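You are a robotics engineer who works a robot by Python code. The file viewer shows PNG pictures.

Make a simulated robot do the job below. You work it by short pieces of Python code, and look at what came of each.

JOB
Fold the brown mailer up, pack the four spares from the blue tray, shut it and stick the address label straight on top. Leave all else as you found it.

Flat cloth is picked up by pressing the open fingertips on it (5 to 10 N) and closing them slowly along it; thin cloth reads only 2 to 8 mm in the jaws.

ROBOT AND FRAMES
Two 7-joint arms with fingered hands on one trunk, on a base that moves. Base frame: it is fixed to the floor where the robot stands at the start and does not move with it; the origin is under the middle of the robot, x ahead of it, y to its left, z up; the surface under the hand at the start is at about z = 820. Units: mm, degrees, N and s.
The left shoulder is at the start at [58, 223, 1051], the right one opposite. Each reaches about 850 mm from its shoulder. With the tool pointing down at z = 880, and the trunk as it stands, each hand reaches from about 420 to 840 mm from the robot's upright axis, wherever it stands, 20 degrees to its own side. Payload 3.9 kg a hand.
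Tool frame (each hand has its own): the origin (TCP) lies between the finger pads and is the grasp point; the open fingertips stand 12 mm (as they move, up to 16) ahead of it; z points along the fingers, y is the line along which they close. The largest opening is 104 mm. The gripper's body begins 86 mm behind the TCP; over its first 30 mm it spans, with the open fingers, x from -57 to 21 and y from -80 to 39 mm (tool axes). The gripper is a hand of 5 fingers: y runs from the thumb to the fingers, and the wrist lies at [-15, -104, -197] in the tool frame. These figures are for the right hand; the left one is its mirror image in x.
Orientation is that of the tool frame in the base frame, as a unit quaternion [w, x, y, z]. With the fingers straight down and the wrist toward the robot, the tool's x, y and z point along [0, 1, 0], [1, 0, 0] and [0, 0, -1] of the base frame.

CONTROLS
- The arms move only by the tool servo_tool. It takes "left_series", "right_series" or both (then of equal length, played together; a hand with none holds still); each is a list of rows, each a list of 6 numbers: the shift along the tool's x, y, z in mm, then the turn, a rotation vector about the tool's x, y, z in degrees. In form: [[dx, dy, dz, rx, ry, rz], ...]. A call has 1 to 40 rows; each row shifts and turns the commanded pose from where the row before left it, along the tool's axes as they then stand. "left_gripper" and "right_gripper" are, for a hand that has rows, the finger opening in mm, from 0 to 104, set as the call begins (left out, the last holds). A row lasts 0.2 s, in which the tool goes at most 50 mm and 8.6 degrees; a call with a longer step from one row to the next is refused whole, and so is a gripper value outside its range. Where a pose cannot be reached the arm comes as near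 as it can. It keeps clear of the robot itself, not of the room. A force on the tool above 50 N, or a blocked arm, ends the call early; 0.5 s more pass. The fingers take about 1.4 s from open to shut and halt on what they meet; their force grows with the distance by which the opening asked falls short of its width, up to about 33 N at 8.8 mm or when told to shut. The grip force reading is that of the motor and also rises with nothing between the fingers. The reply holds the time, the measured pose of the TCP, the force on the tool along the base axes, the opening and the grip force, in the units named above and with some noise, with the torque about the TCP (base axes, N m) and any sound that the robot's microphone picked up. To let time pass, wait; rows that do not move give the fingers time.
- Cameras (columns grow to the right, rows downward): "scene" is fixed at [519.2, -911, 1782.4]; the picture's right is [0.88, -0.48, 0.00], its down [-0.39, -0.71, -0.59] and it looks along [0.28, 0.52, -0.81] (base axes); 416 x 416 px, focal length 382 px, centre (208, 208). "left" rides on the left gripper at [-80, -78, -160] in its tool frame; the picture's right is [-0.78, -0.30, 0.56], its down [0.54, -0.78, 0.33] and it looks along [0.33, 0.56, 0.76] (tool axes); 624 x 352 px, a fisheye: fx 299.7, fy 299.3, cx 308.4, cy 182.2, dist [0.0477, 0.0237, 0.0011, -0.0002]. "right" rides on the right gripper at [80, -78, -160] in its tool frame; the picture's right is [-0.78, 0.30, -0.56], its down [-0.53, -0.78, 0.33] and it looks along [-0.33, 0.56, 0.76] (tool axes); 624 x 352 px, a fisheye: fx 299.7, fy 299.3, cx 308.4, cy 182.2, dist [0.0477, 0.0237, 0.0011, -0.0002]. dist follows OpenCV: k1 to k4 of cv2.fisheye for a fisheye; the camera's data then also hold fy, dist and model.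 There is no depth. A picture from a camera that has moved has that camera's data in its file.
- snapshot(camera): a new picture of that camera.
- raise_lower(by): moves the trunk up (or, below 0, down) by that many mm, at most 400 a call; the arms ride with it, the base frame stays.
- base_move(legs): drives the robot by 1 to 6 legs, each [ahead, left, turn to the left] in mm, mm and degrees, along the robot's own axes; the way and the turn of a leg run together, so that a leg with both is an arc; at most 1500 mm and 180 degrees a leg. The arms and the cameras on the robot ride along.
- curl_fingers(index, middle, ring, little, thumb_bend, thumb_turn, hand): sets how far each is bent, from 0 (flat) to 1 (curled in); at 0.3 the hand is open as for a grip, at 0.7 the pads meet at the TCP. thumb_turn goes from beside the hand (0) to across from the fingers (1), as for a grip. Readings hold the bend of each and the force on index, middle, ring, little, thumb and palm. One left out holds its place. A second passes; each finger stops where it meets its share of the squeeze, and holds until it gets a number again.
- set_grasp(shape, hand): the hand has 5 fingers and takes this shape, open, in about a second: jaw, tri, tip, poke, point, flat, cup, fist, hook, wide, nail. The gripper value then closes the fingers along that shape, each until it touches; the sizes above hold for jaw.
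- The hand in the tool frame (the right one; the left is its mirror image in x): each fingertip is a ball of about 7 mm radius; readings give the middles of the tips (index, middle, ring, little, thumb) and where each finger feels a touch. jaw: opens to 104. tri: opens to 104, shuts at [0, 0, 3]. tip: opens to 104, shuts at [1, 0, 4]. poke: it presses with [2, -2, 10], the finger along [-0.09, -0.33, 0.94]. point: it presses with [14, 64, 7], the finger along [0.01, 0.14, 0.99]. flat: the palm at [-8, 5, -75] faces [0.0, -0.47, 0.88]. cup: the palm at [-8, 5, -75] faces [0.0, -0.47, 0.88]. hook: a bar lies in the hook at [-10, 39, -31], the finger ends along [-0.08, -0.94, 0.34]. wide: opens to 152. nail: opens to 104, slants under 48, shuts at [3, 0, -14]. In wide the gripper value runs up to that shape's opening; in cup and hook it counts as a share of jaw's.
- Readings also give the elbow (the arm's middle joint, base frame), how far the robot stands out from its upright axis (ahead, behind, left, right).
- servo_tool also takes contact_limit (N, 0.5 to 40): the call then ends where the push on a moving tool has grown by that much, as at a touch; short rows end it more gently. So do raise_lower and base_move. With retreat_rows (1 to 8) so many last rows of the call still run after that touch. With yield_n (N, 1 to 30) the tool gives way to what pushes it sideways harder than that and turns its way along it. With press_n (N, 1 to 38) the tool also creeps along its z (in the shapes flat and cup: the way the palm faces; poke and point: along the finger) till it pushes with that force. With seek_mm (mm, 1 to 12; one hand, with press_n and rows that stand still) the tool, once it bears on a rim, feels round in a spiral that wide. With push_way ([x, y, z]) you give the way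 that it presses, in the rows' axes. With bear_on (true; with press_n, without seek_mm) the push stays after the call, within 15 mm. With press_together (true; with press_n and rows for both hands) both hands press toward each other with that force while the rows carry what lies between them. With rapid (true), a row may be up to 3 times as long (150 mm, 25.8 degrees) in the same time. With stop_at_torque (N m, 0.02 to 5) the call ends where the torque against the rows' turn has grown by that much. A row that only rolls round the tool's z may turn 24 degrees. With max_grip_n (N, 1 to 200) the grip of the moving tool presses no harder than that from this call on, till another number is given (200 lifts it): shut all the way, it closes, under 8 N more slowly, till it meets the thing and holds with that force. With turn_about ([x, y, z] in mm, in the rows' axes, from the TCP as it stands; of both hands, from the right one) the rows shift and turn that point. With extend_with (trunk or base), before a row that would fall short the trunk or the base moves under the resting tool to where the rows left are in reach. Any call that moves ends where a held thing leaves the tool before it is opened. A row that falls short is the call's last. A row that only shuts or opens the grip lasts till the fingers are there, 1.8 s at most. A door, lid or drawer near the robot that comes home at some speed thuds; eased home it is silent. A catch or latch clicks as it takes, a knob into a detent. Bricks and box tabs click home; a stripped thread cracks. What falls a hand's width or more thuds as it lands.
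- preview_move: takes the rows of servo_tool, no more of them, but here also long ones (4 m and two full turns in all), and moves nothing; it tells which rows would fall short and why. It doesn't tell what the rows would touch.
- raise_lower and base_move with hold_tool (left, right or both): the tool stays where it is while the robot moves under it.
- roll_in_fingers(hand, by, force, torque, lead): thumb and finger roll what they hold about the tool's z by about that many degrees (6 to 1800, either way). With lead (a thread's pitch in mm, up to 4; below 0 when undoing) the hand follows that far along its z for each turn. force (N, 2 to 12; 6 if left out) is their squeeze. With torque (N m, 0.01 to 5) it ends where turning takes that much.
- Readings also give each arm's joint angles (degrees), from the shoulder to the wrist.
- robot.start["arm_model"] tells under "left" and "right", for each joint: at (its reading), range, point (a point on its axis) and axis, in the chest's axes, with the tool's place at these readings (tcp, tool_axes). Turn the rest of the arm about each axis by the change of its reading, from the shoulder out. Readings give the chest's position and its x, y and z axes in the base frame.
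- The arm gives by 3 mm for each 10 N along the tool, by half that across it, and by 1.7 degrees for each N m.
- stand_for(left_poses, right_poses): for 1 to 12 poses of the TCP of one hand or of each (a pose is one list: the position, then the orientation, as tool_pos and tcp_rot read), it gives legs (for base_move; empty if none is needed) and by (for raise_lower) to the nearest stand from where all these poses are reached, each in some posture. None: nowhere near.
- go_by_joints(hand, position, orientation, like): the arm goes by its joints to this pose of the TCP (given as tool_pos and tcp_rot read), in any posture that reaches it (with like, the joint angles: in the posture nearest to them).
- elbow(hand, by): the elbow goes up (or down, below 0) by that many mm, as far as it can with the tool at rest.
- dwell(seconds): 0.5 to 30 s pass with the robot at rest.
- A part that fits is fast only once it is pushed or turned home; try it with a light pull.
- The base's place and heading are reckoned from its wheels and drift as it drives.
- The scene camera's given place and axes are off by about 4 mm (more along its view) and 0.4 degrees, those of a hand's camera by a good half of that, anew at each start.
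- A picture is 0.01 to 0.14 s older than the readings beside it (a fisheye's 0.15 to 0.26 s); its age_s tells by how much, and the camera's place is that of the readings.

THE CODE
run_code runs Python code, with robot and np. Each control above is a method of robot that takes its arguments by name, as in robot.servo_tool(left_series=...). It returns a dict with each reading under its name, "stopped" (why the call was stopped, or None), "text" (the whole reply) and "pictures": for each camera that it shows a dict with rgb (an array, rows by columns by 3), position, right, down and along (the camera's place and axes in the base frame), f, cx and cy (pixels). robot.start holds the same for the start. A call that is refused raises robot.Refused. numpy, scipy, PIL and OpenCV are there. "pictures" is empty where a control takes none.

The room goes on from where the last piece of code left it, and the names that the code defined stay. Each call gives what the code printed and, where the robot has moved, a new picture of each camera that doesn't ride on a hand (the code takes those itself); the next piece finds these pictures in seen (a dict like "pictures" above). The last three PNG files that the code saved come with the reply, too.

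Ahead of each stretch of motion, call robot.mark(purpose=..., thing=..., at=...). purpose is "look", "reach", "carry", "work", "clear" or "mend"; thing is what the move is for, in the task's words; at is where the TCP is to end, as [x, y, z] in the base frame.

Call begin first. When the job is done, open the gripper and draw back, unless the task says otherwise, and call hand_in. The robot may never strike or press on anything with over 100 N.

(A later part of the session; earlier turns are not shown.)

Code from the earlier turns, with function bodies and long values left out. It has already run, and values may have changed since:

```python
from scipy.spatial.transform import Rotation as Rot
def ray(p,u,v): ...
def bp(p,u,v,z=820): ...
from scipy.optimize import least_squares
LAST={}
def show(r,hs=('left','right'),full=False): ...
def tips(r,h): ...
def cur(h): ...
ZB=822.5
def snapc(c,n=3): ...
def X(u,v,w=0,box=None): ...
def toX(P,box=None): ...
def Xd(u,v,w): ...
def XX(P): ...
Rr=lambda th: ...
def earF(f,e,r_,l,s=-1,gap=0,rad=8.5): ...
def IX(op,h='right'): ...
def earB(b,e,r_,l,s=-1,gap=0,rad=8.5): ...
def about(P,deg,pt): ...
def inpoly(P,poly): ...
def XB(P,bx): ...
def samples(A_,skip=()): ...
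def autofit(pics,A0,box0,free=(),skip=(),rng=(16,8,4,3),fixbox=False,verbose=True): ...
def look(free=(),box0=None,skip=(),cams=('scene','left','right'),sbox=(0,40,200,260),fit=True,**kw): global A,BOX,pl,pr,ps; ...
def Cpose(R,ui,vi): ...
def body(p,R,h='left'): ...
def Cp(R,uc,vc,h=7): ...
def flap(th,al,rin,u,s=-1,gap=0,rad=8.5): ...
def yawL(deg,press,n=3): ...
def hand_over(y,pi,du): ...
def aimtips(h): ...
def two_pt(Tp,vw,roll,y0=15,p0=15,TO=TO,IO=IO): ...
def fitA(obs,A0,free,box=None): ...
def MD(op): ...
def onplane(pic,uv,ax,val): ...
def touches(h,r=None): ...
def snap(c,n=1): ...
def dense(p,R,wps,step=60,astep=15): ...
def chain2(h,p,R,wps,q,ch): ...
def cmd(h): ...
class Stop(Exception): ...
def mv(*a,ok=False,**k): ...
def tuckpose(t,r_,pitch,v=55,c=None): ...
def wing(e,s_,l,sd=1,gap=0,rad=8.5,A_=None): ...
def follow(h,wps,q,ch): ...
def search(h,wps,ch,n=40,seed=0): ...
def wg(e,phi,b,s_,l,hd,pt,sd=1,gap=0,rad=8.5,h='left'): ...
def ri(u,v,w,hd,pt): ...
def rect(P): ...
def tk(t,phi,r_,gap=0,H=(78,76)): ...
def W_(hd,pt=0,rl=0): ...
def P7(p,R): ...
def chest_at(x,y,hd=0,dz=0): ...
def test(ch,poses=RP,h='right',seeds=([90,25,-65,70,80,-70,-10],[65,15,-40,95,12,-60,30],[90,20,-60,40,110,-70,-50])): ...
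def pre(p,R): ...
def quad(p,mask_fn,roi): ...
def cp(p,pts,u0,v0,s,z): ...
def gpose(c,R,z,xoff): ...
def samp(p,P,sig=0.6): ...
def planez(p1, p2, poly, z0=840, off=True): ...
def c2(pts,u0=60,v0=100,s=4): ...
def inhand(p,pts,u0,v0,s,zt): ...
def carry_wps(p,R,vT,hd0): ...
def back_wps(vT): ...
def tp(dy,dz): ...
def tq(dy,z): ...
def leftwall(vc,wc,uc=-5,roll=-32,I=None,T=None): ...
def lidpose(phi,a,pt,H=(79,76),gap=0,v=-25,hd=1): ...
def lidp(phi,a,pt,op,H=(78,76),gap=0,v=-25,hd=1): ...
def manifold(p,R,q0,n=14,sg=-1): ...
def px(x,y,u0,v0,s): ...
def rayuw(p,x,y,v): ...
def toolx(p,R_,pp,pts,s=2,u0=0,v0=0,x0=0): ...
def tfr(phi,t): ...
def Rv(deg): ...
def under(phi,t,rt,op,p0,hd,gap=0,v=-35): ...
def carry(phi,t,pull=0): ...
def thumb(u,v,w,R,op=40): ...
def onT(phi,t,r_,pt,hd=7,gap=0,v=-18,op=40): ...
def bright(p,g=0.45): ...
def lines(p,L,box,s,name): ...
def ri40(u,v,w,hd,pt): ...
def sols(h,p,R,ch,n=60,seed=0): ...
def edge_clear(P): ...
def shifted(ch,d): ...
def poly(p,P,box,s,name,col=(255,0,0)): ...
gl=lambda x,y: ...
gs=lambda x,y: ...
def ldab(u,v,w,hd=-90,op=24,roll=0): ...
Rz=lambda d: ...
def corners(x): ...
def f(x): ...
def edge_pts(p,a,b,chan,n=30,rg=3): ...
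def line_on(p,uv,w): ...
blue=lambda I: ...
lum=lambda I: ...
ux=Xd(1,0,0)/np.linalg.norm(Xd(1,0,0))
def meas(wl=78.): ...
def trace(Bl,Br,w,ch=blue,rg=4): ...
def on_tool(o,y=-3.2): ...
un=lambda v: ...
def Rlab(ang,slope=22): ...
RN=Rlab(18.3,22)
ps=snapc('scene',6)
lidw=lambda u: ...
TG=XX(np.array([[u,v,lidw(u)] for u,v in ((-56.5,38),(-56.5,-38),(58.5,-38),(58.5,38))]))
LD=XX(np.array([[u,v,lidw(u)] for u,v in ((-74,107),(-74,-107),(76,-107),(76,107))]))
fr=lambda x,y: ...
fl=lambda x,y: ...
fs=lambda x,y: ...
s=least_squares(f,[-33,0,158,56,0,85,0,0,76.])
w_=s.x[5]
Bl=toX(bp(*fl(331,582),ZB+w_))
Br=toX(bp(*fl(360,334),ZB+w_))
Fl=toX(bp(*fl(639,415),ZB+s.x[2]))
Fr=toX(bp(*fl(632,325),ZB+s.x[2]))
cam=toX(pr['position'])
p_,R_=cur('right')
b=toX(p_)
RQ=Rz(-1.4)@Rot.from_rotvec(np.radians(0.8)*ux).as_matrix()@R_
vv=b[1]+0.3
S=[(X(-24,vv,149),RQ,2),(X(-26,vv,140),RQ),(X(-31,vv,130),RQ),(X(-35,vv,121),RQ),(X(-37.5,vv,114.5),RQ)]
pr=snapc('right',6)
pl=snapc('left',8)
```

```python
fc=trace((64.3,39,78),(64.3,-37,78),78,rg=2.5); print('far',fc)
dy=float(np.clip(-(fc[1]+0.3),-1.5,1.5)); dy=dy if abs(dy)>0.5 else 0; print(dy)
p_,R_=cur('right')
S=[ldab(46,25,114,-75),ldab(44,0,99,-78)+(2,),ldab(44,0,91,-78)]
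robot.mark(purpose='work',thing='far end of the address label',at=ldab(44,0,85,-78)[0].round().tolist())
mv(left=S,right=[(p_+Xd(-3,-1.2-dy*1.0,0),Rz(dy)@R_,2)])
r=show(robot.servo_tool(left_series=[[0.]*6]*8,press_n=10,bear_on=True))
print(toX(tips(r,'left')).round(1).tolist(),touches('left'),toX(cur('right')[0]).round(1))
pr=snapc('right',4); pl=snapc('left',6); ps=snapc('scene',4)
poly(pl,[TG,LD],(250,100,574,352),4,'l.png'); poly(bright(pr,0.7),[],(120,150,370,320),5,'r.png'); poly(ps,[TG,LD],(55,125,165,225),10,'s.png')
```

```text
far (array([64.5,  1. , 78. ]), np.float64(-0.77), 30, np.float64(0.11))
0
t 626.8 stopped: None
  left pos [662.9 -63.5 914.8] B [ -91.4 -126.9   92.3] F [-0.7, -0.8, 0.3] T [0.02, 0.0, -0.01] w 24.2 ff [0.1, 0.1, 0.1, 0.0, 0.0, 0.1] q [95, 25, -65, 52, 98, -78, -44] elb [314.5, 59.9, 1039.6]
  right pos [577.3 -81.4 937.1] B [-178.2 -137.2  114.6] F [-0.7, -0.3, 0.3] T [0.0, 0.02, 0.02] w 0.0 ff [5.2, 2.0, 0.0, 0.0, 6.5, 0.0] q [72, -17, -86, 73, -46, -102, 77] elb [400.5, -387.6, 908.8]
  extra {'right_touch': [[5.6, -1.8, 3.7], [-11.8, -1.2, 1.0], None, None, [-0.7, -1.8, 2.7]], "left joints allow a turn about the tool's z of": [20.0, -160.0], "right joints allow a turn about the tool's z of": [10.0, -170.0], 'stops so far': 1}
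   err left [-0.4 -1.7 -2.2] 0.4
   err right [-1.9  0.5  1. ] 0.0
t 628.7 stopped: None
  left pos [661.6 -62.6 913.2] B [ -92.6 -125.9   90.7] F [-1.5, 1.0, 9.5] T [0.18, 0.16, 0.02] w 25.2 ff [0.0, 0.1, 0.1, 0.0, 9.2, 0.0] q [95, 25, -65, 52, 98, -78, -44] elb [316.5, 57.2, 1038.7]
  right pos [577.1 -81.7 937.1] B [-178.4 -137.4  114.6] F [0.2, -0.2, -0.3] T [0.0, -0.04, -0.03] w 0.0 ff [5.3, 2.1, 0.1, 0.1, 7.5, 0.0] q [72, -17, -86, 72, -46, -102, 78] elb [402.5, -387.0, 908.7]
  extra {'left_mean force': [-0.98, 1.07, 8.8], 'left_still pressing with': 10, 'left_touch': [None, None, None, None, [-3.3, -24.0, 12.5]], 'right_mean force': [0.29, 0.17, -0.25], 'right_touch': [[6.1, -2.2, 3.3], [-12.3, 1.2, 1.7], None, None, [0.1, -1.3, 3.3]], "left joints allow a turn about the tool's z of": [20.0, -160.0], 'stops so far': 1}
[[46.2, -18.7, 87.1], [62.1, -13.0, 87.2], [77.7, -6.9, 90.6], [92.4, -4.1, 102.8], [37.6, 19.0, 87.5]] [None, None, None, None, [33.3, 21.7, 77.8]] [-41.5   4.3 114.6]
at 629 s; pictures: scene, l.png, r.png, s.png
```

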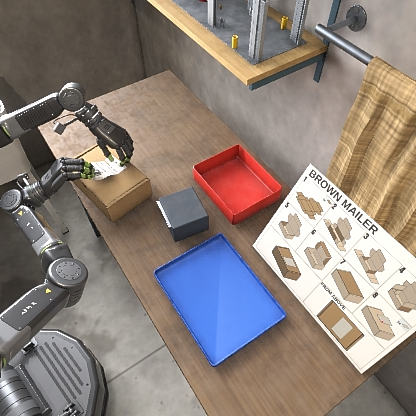

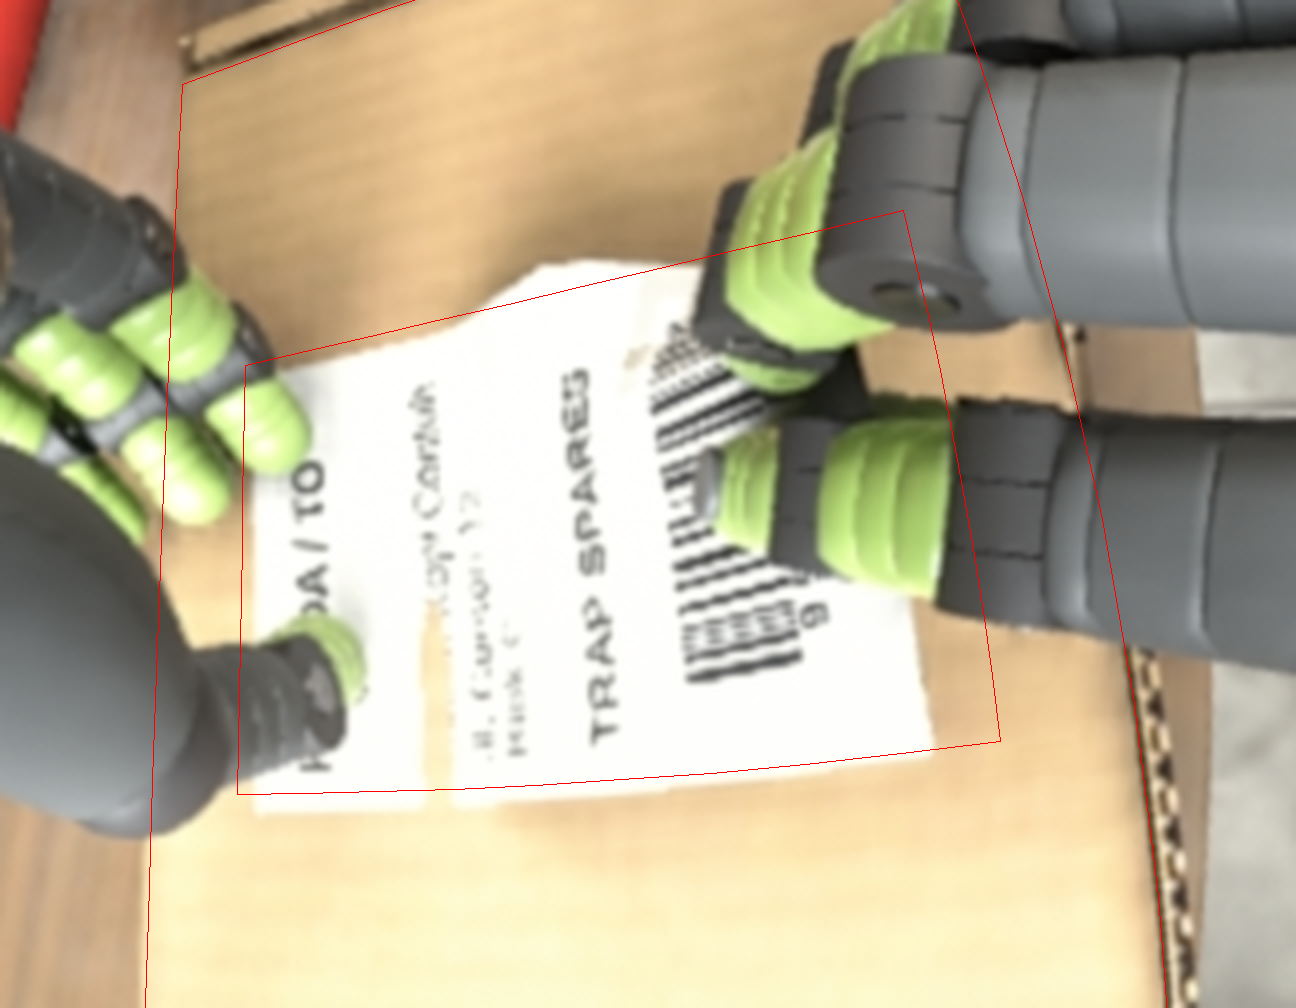

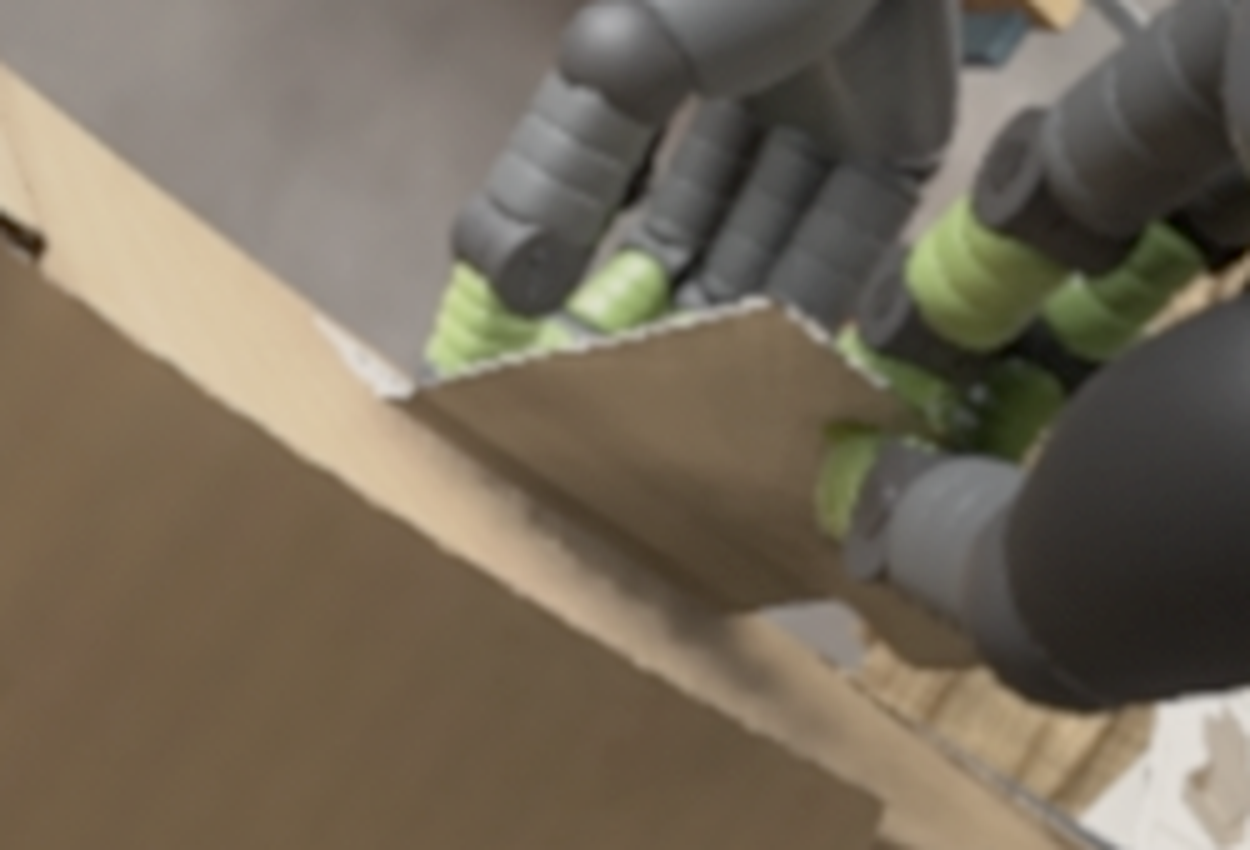

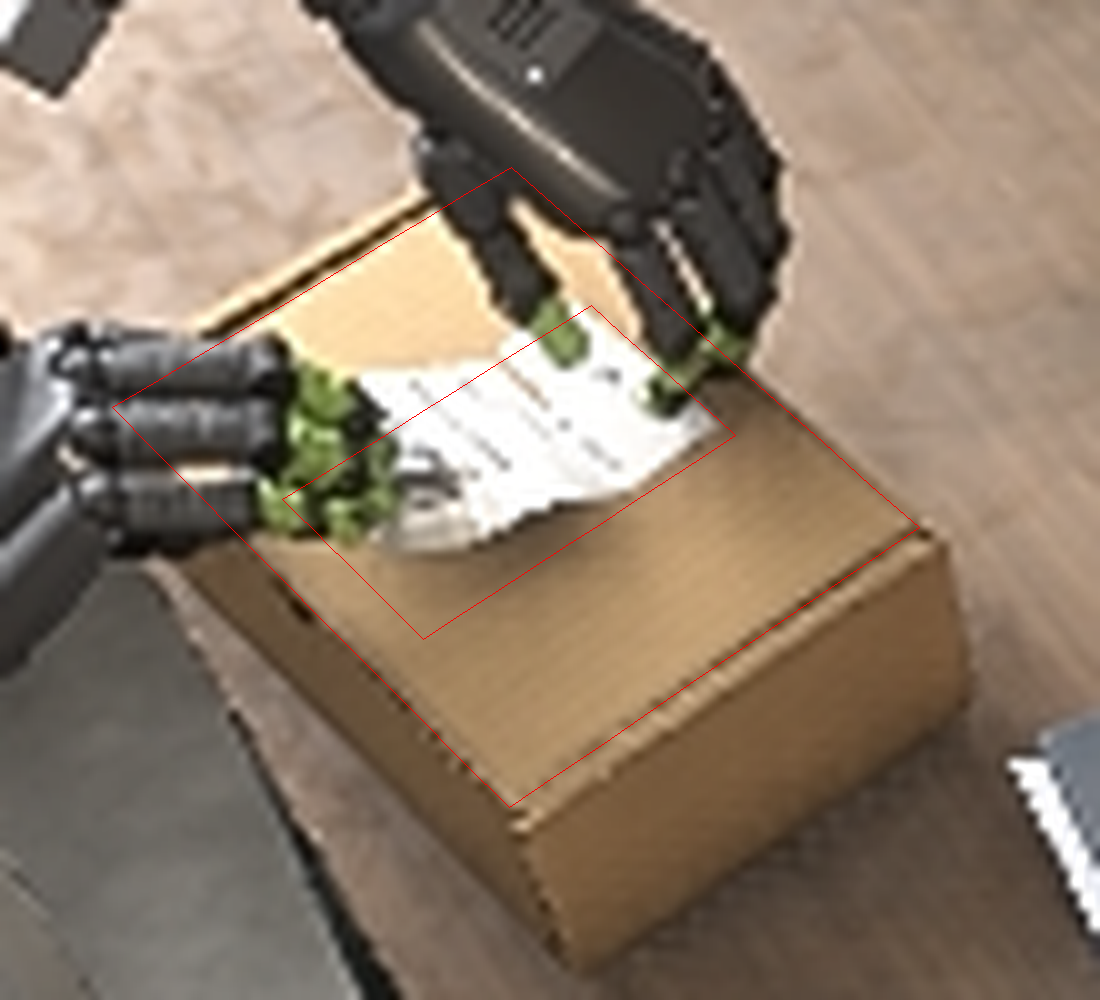

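```python
p_,R_=cur('right')
robot.mark(purpose='clear',thing='address label',at=(p_+Xd(-30,0,5)).round().tolist())
tg=p_+Xd(1.5,0,3)
mv(right=[(tg,R_,2),(tg,R_,4)],right_gripper=28,max_grip_n=200,ok=True)
r=LAST['r']; print(r['right_fingertips'],r.get('right_touch'),touches('right'),touches('left'),r['left_wrist_force'])
pr=snapc('right',4); pl=snapc('left',4); ps=snapc('scene',4)
poly(pl,[TG,LD],(250,100,574,352),4,'l.png'); poly(bright(pr,0.7),[],(120,150,370,320),5,'r.png'); poly(ps,[TG,LD],(55,125,165,225),10,'s.png')
```

```text
t 630.4 stopped: None
  right pos [580.2 -80.7 940.4] B [-175.3 -136.7  117.9] F [0.8, -0.2, 0.9] T [-0.02, 0.0, 0.0] w 34.3 ff [0.0, 0.0, 0.0, 0.1, 0.7, 0.0] q [72, -17, -86, 72, -46, -102, 77] elb [402.5, -389.6, 911.0]
  extra {'left_mean force': [-1.31, 1.53, 9.02], 'left_still pressing with': 10, 'left_touch': [None, None, None, None, [-3.9, -22.6, 11.5]], 'right_mean force': [-0.09, -0.16, 0.29], 'right_touch': [None, None, None, None, [-0.8, -22.1, 0.4]], "right joints allow a turn about the tool's z of": [10.0, -170.0], 'stops so far': 1}
   err right [1.7 0.6 0.3] 0.0
[[6.0, 21.0, 3.5], [-10.2, 22.0, 4.1], [-27.8, 22.0, -0.5], [-42.0, 24.2, -11.9], [0.1, -29.1, 3.5]] [None, None, None, None, [-0.8, -22.1, 0.4]] [None, None, None, None, [-46.4, 4.0, 97.4]] [None, None, None, None, [33.2, 20.3, 78.9]] [-1.4, 0.9, 8.6]
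at 631 s; pictures: scene, l.png, r.png, s.png
```

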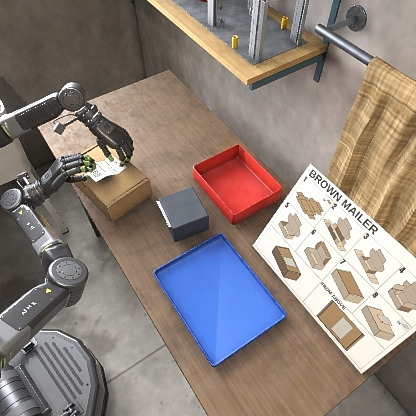

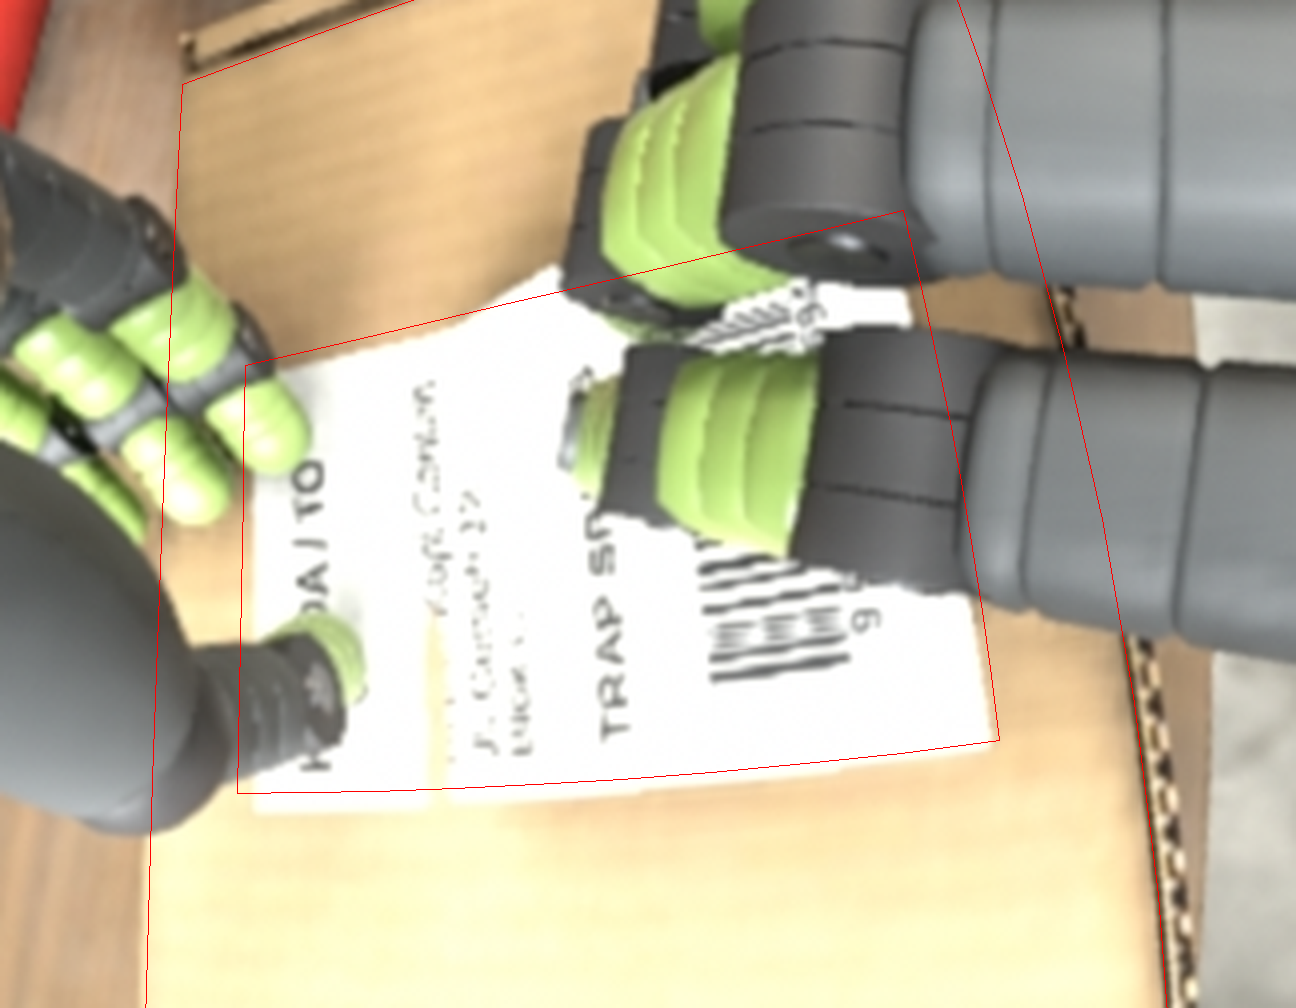

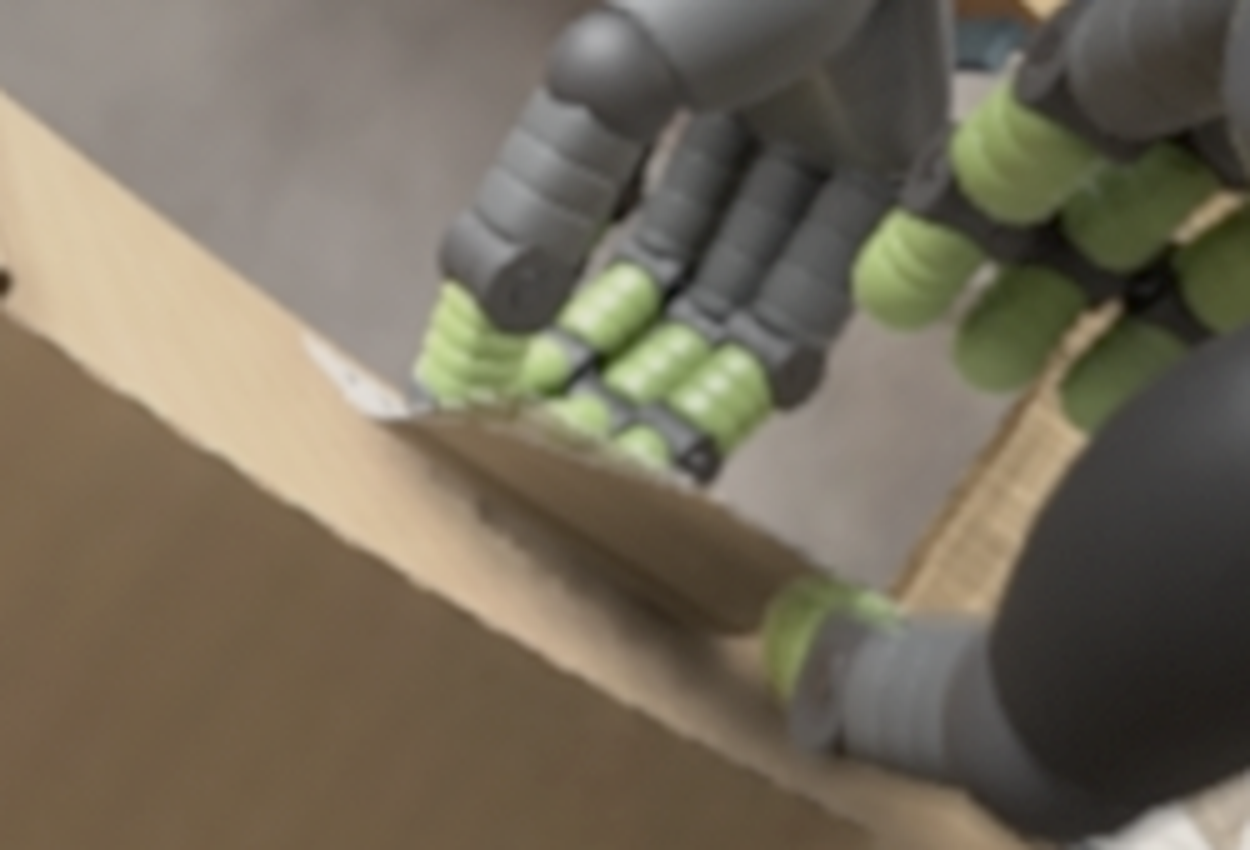

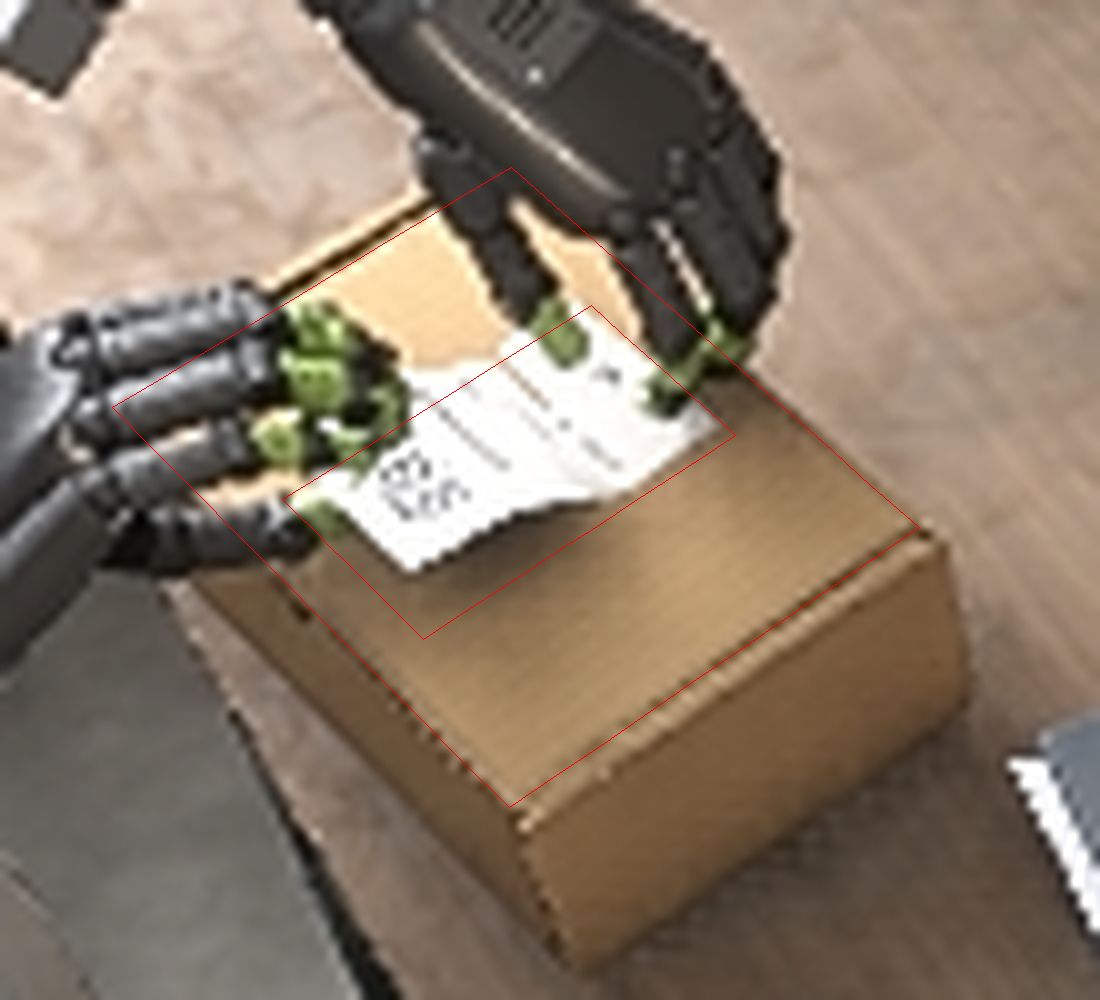

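```python
p_,R_=cur('right')
mv(right=[(p_+Xd(-24,0,1),R_,6)],contact_limit=2.5,ok=True)
r=LAST['r']; print(r['right_fingertips'],r.get('right_touch'),touches('right'),touches('left'),r['left_wrist_force'])
pr=snapc('right',4); pl=snapc('left',4); ps=snapc('scene',4)
poly(pl,[TG,LD],(250,100,574,352),4,'l.png'); poly(bright(pr,0.7),[],(120,150,370,320),5,'r.png'); poly(ps,[TG,LD],(55,125,165,225),10,'s.png')
```

```text
t 631.7 stopped: stopped in row 3 (right hand): the force on the tool changed by as much as was asked; the commanded pose now lies on the row's line, as far along as the tool got
  right pos [576.  -81.4 939.8] B [-179.5 -137.   117.3] F [-1.0, 0.3, 1.0] T [0.0, 0.04, 0.02] w 28.1 ff [0.0, 0.1, 0.1, 0.1, 0.6, 0.0] q [72, -17, -86, 73, -46, -102, 77] elb [399.9, -387.9, 908.2]
  extra {'left_still pressing with': 10, 'left_touch': [None, None, None, None, [-3.6, -22.6, 11.8]], 'right_touch': [None, None, None, None, [1.2, -15.0, 3.4]], "right joints allow a turn about the tool's z of": [10.0, -170.0], 'stops so far': 1, 'stopped in row 3 (right hand)': "the force on the tool changed by as much as was asked; the commanded pose now lies on the row's line, as far along as the tool got"}
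   err right [19.   5.5 -1.6] 0.0
[[6.0, 21.0, 3.5], [-10.2, 22.0, 4.1], [-27.8, 22.0, -0.5], [-42.0, 24.2, -11.9], [0.3, -22.0, 3.1]] [None, None, None, None, [1.2, -15.0, 3.4]] [None, None, None, None, [-44.8, 5.2, 102.0]] [None, None, None, None, [33.4, 20.6, 78.9]] [-0.7, 0.7, 9.4]
at 632 s; pictures: scene, l.png, r.png, s.png
```

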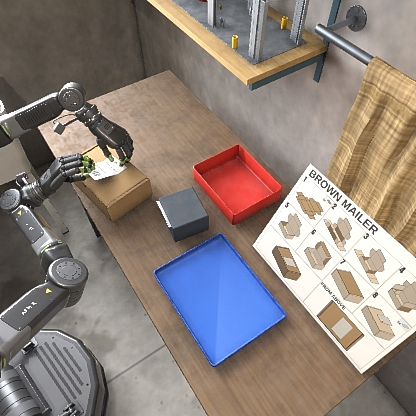

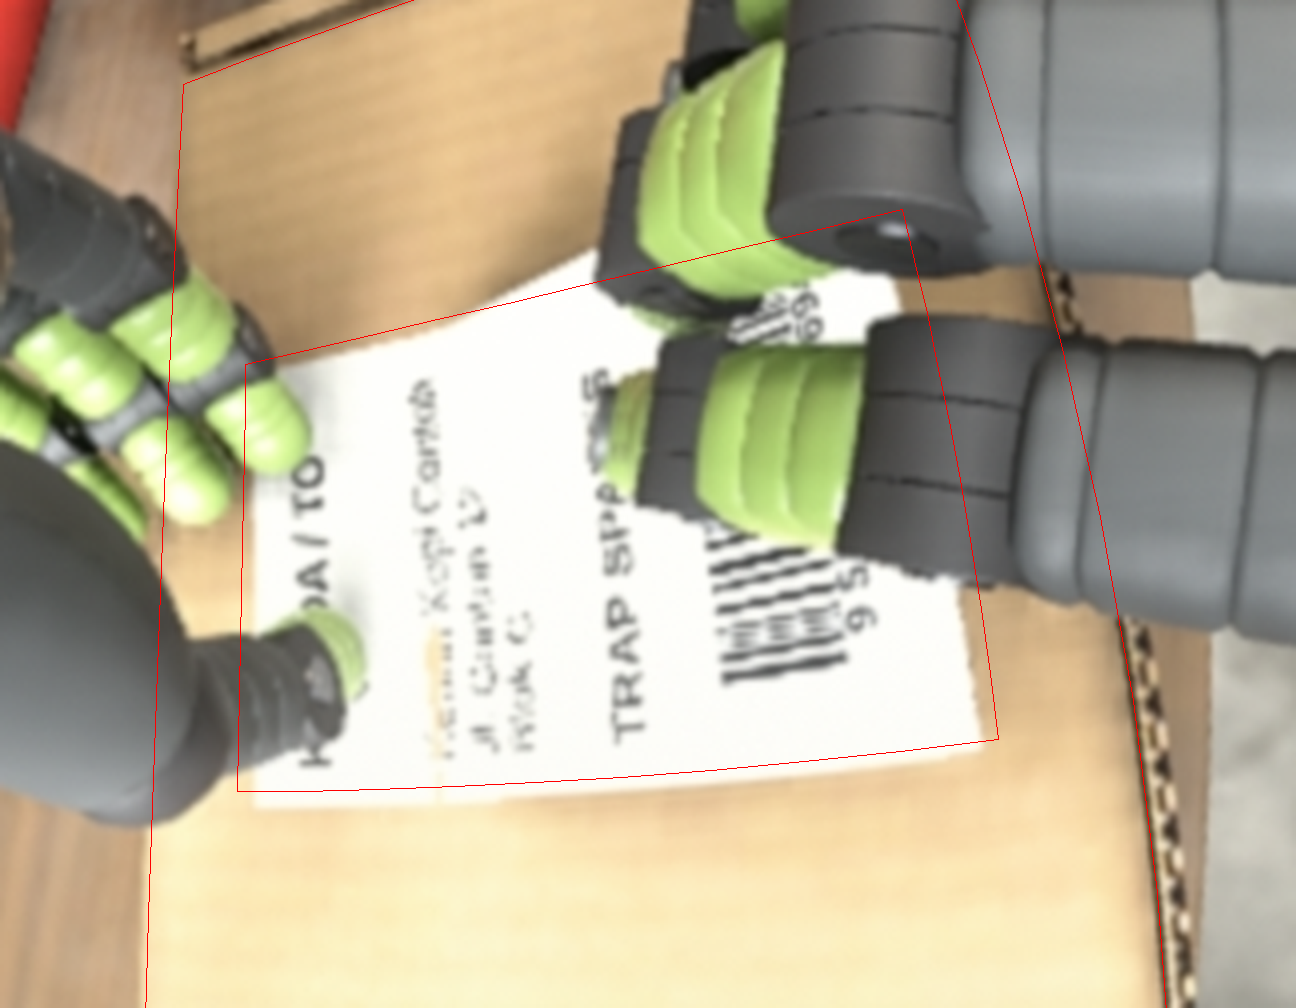

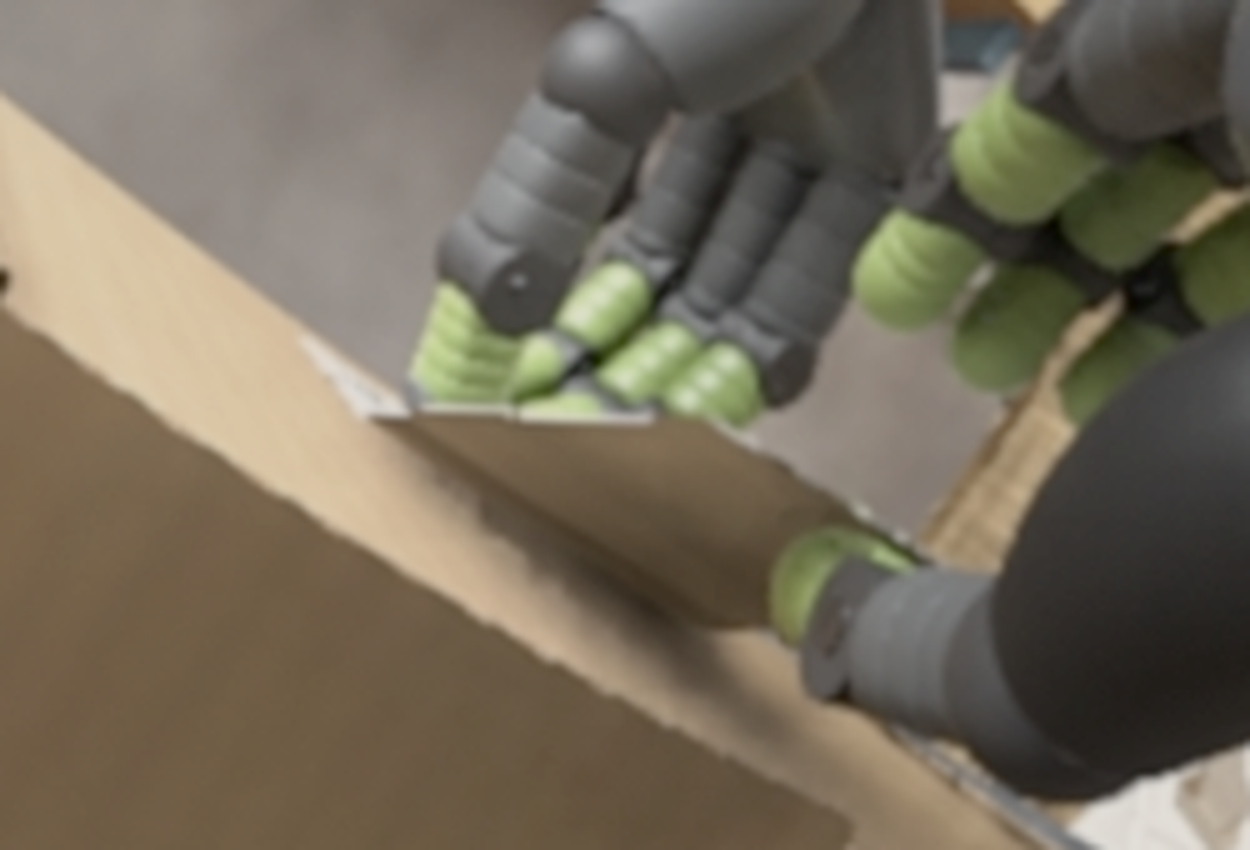

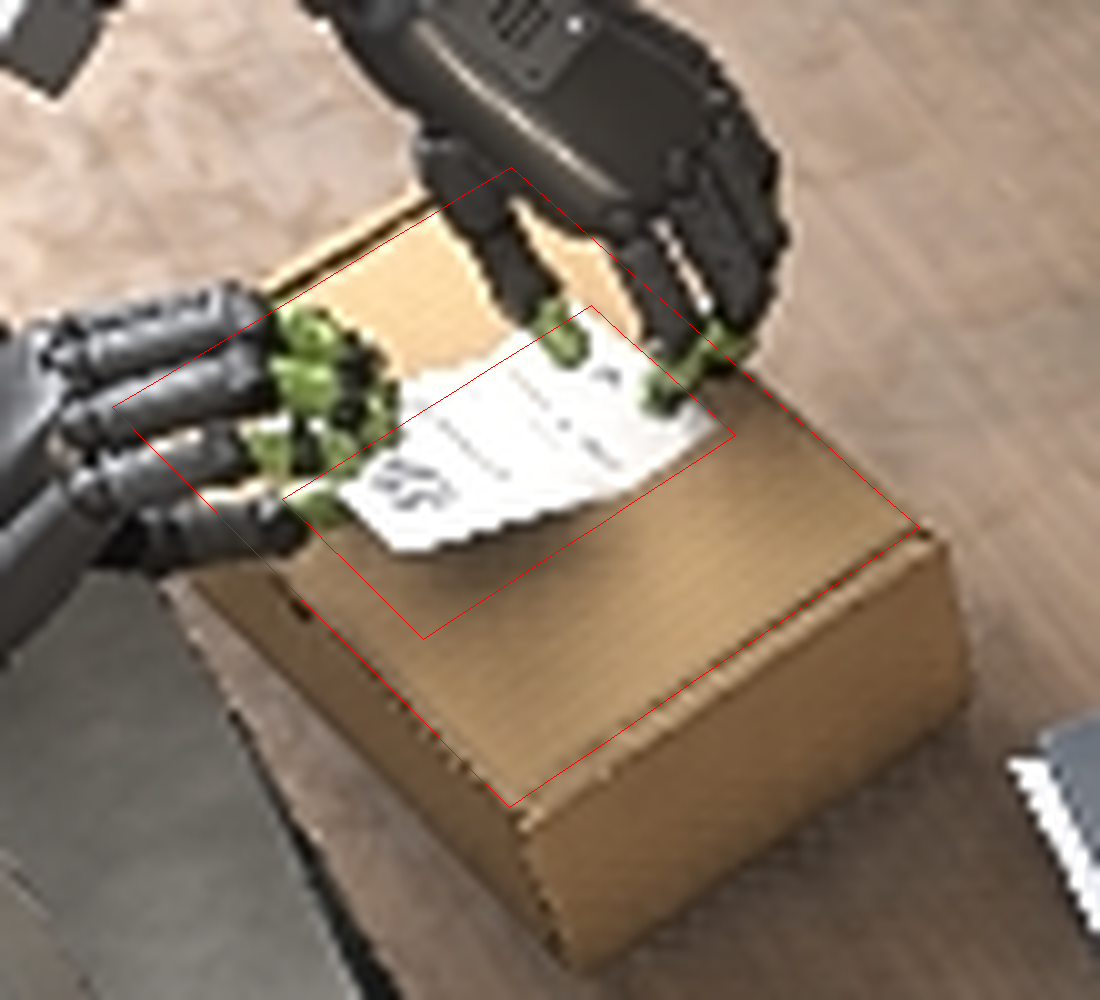

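```python
p_,R_=cur('right')
mv(right=[(p_+Xd(-18,0,-1),R_,9)],contact_limit=5,ok=True)
r=LAST['r']; print(r['right_fingertips'],r.get('right_touch'),touches('right'),touches('left'),r['left_wrist_force'],toX(cur('right')[0]).round(1))
pr=snapc('right',4); pl=snapc('left',4); ps=snapc('scene',4)
poly(pl,[TG,LD],(250,100,574,352),4,'l.png'); poly(bright(pr,0.7),[],(120,150,370,340),5,'r.png'); poly(ps,[TG,LD],(55,125,165,225),10,'s.png')
```

```text
t 633.4 stopped: stopped in row 5 (right hand): the force on the tool changed by as much as was asked; the commanded pose now lies on the row's line, as far along as the tool got
  right pos [572.8 -84.  939.6] B [-182.9 -139.4  117.1] F [0.8, -0.2, -0.5] T [0.02, 0.02, 0.01] w 30.4 ff [0.1, 0.0, 0.0, 0.1, 0.1, 0.1] q [71, -16, -86, 74, -46, -103, 76] elb [400.5, -389.2, 907.7]
  extra {'left_still pressing with': 10, 'left_touch': [[-6.0, 19.4, 11.9], None, None, None, [-3.7, -23.5, 12.5]], "right joints allow a turn about the tool's z of": [10.0, -170.0], 'stops so far': 1, 'stopped in row 5 (right hand)': "the force on the tool changed by as much as was asked; the commanded pose now lies on the row's line, as far along as the tool got"}
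   err right [14.2  2.1  0.8] 0.0
[[6.0, 21.0, 3.5], [-10.2, 22.0, 4.1], [-27.8, 22.0, -0.5], [-42.0, 24.2, -11.9], [-0.5, -22.5, 2.0]] None [] [[46.7, -20.1, 79.6], None, None, None, [33.2, 20.7, 78.0]] [-1.0, 1.1, 7.7] [-46.3   3.2 117.1]
at 633 s; pictures: scene, l.png, r.png, s.png
```

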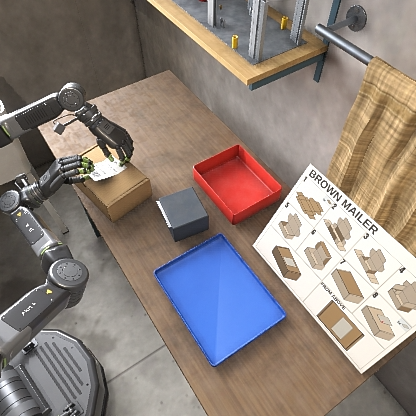

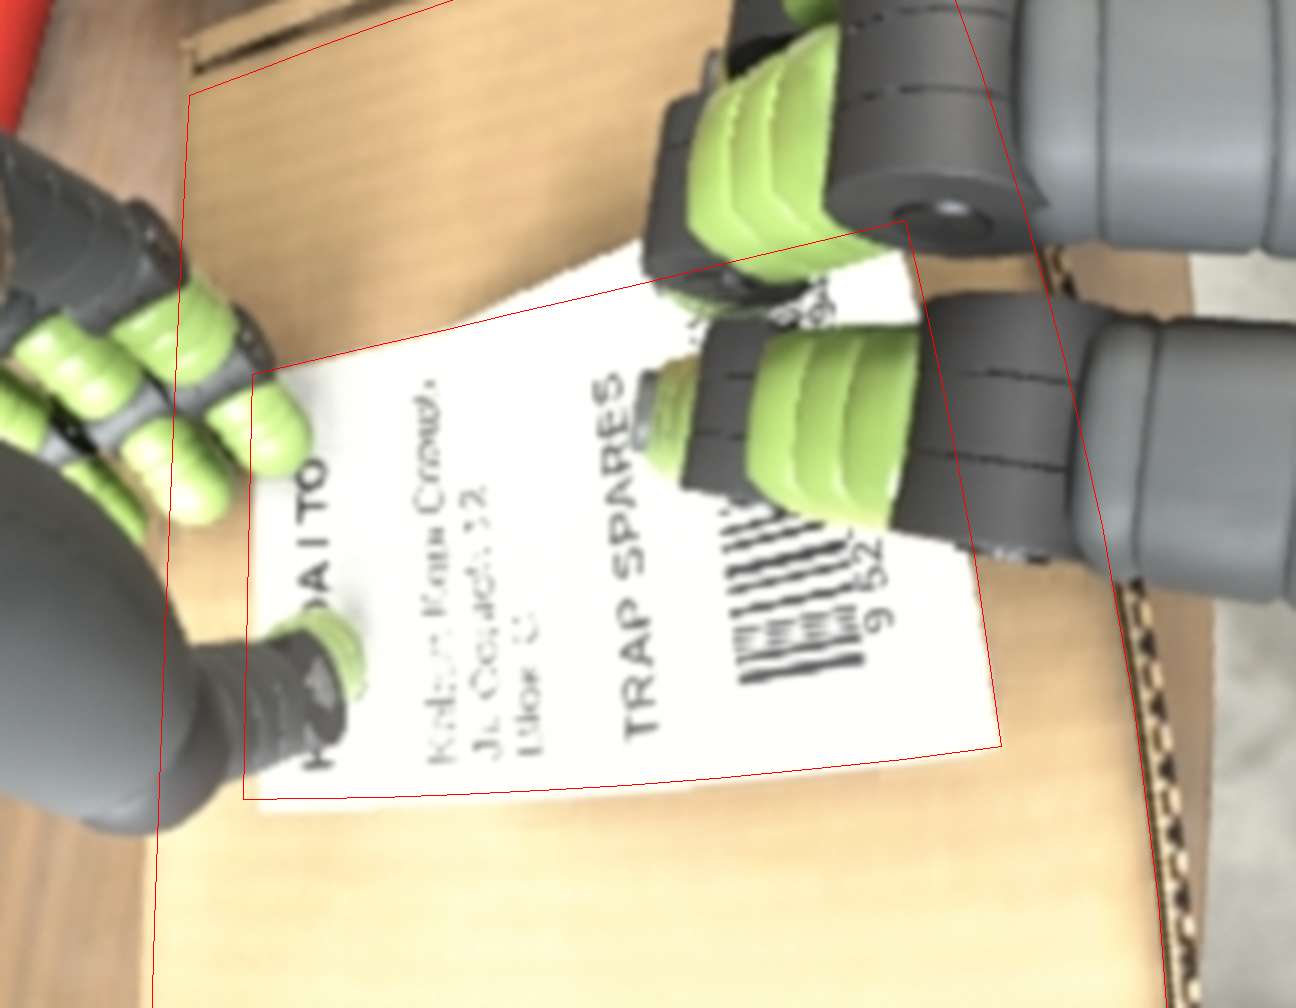

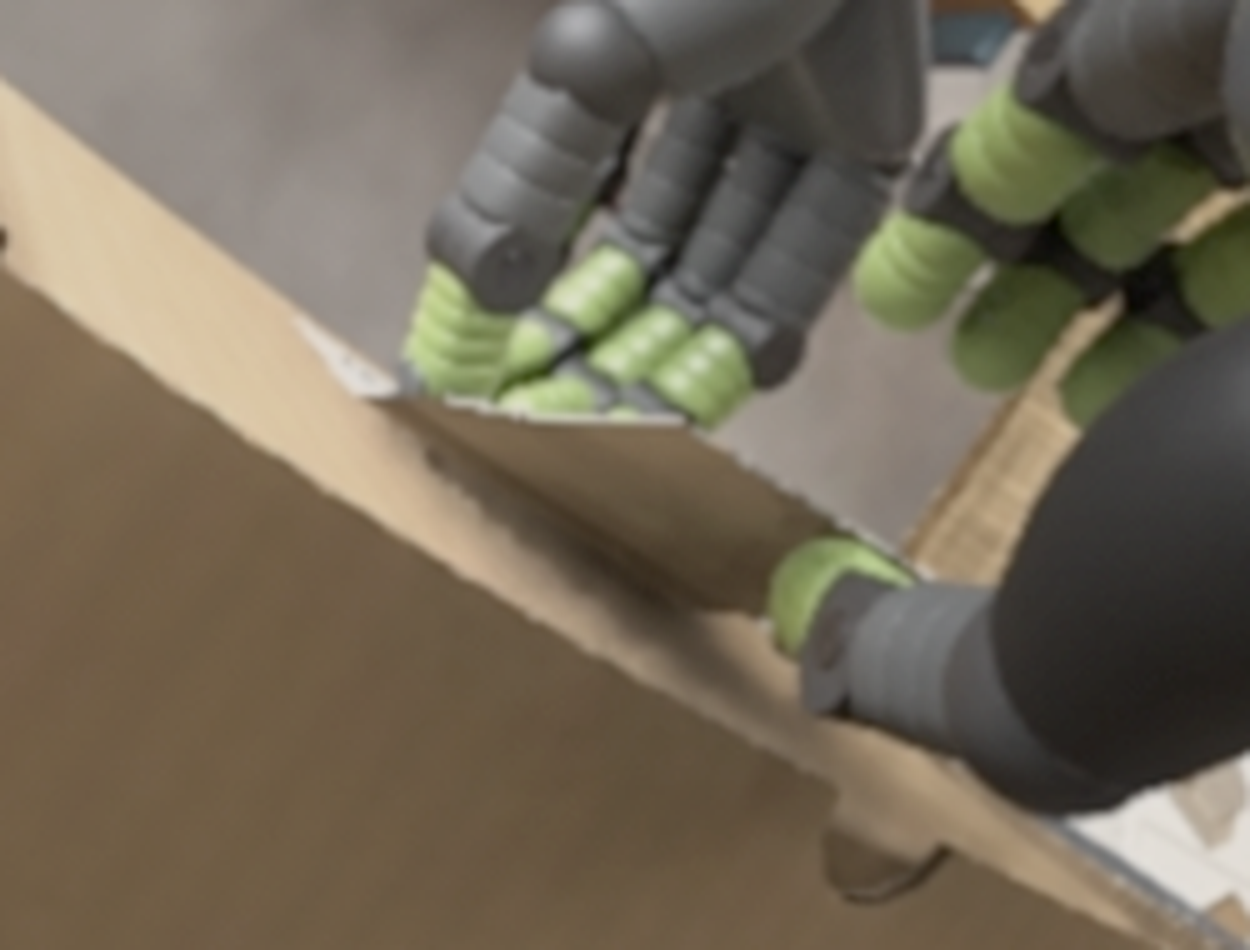

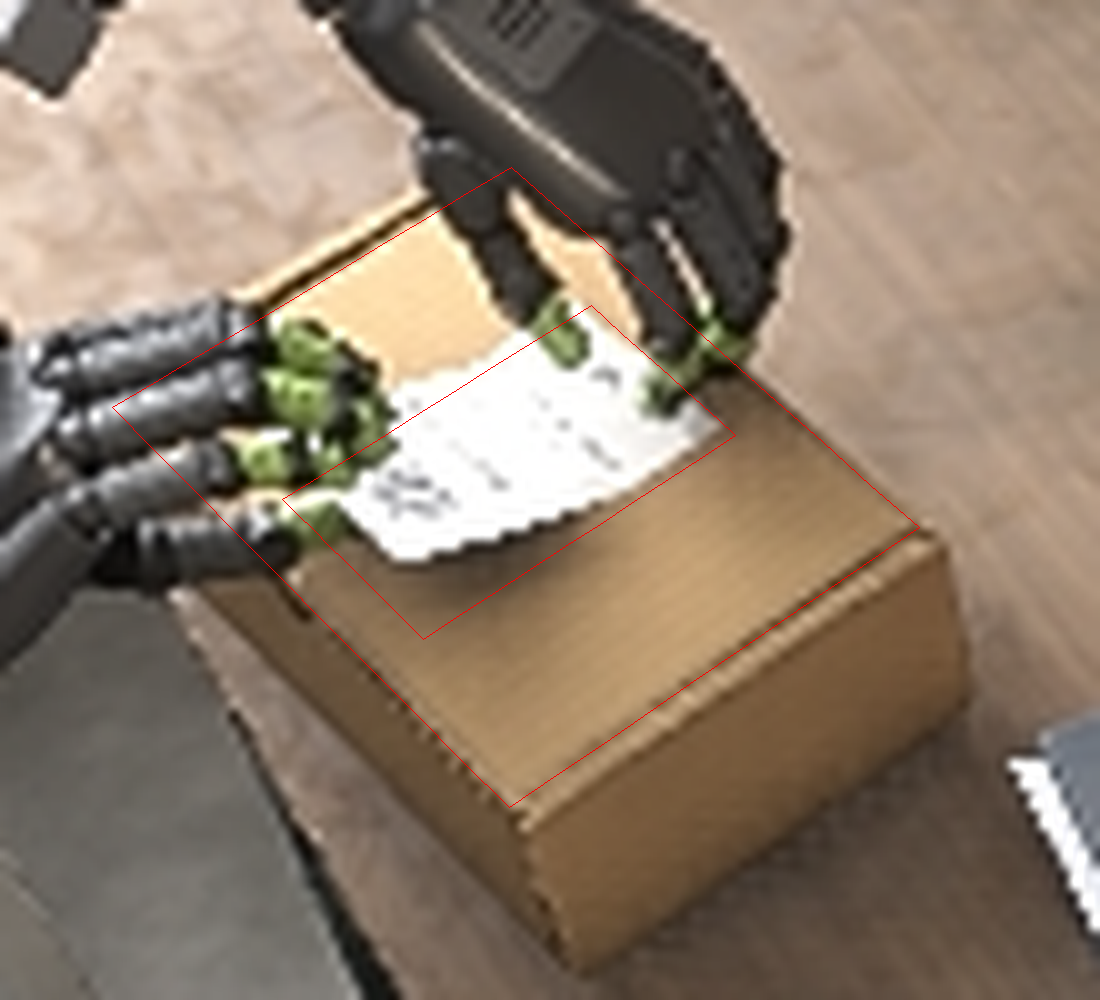

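```python
p_,R_=cur('right')
mv(right=[(p_+Xd(-20,0,1),R_,5)],contact_limit=3,ok=True)
r=LAST['r']; print(r['right_fingertips'],r.get('right_touch'),touches('right'),touches('left'),r['left_wrist_force'],toX(cur('right')[0]).round(1))
pr=snapc('right',4); pl=snapc('left',4); ps=snapc('scene',4)
poly(pl,[TG,LD],(250,100,574,352),4,'l.png'); poly(bright(pr,0.7),[],(120,150,370,340),5,'r.png'); poly(ps,[TG,LD],(55,125,165,225),10,'s.png')
```

```text
t 635.0 stopped: None
  right pos [552.5 -89.3 941.4] B [-203.6 -142.8  118.9] F [-0.2, -0.3, -1.1] T [0.01, -0.01, 0.02] w 27.5 ff [0.0, 0.1, 0.0, 0.1, 0.1, 0.1] q [70, -16, -87, 78, -48, -106, 74] elb [400.9, -391.9, 903.3]
  extra {'left_still pressing with': 10, 'left_touch': [[-6.5, 21.6, 12.6], None, None, None, [-4.0, -24.4, 12.2]], "right joints allow a turn about the tool's z of": [10.0, -180.0], 'stops so far': 1}
   err right [-1.  -0.1  0.8] 0.0
[[6.0, 21.0, 3.5], [-10.2, 22.0, 4.1], [-27.8, 22.0, -0.5], [-42.0, 24.2, -11.9], [-0.6, -21.8, 2.7]] None [] [[46.9, -23.9, 79.0], None, None, None, [32.6, 19.9, 78.4]] [-1.2, 1.0, 10.9] [-67.2   3.4 118.9]
at 635 s; pictures: scene, l.png, r.png, s.png
```

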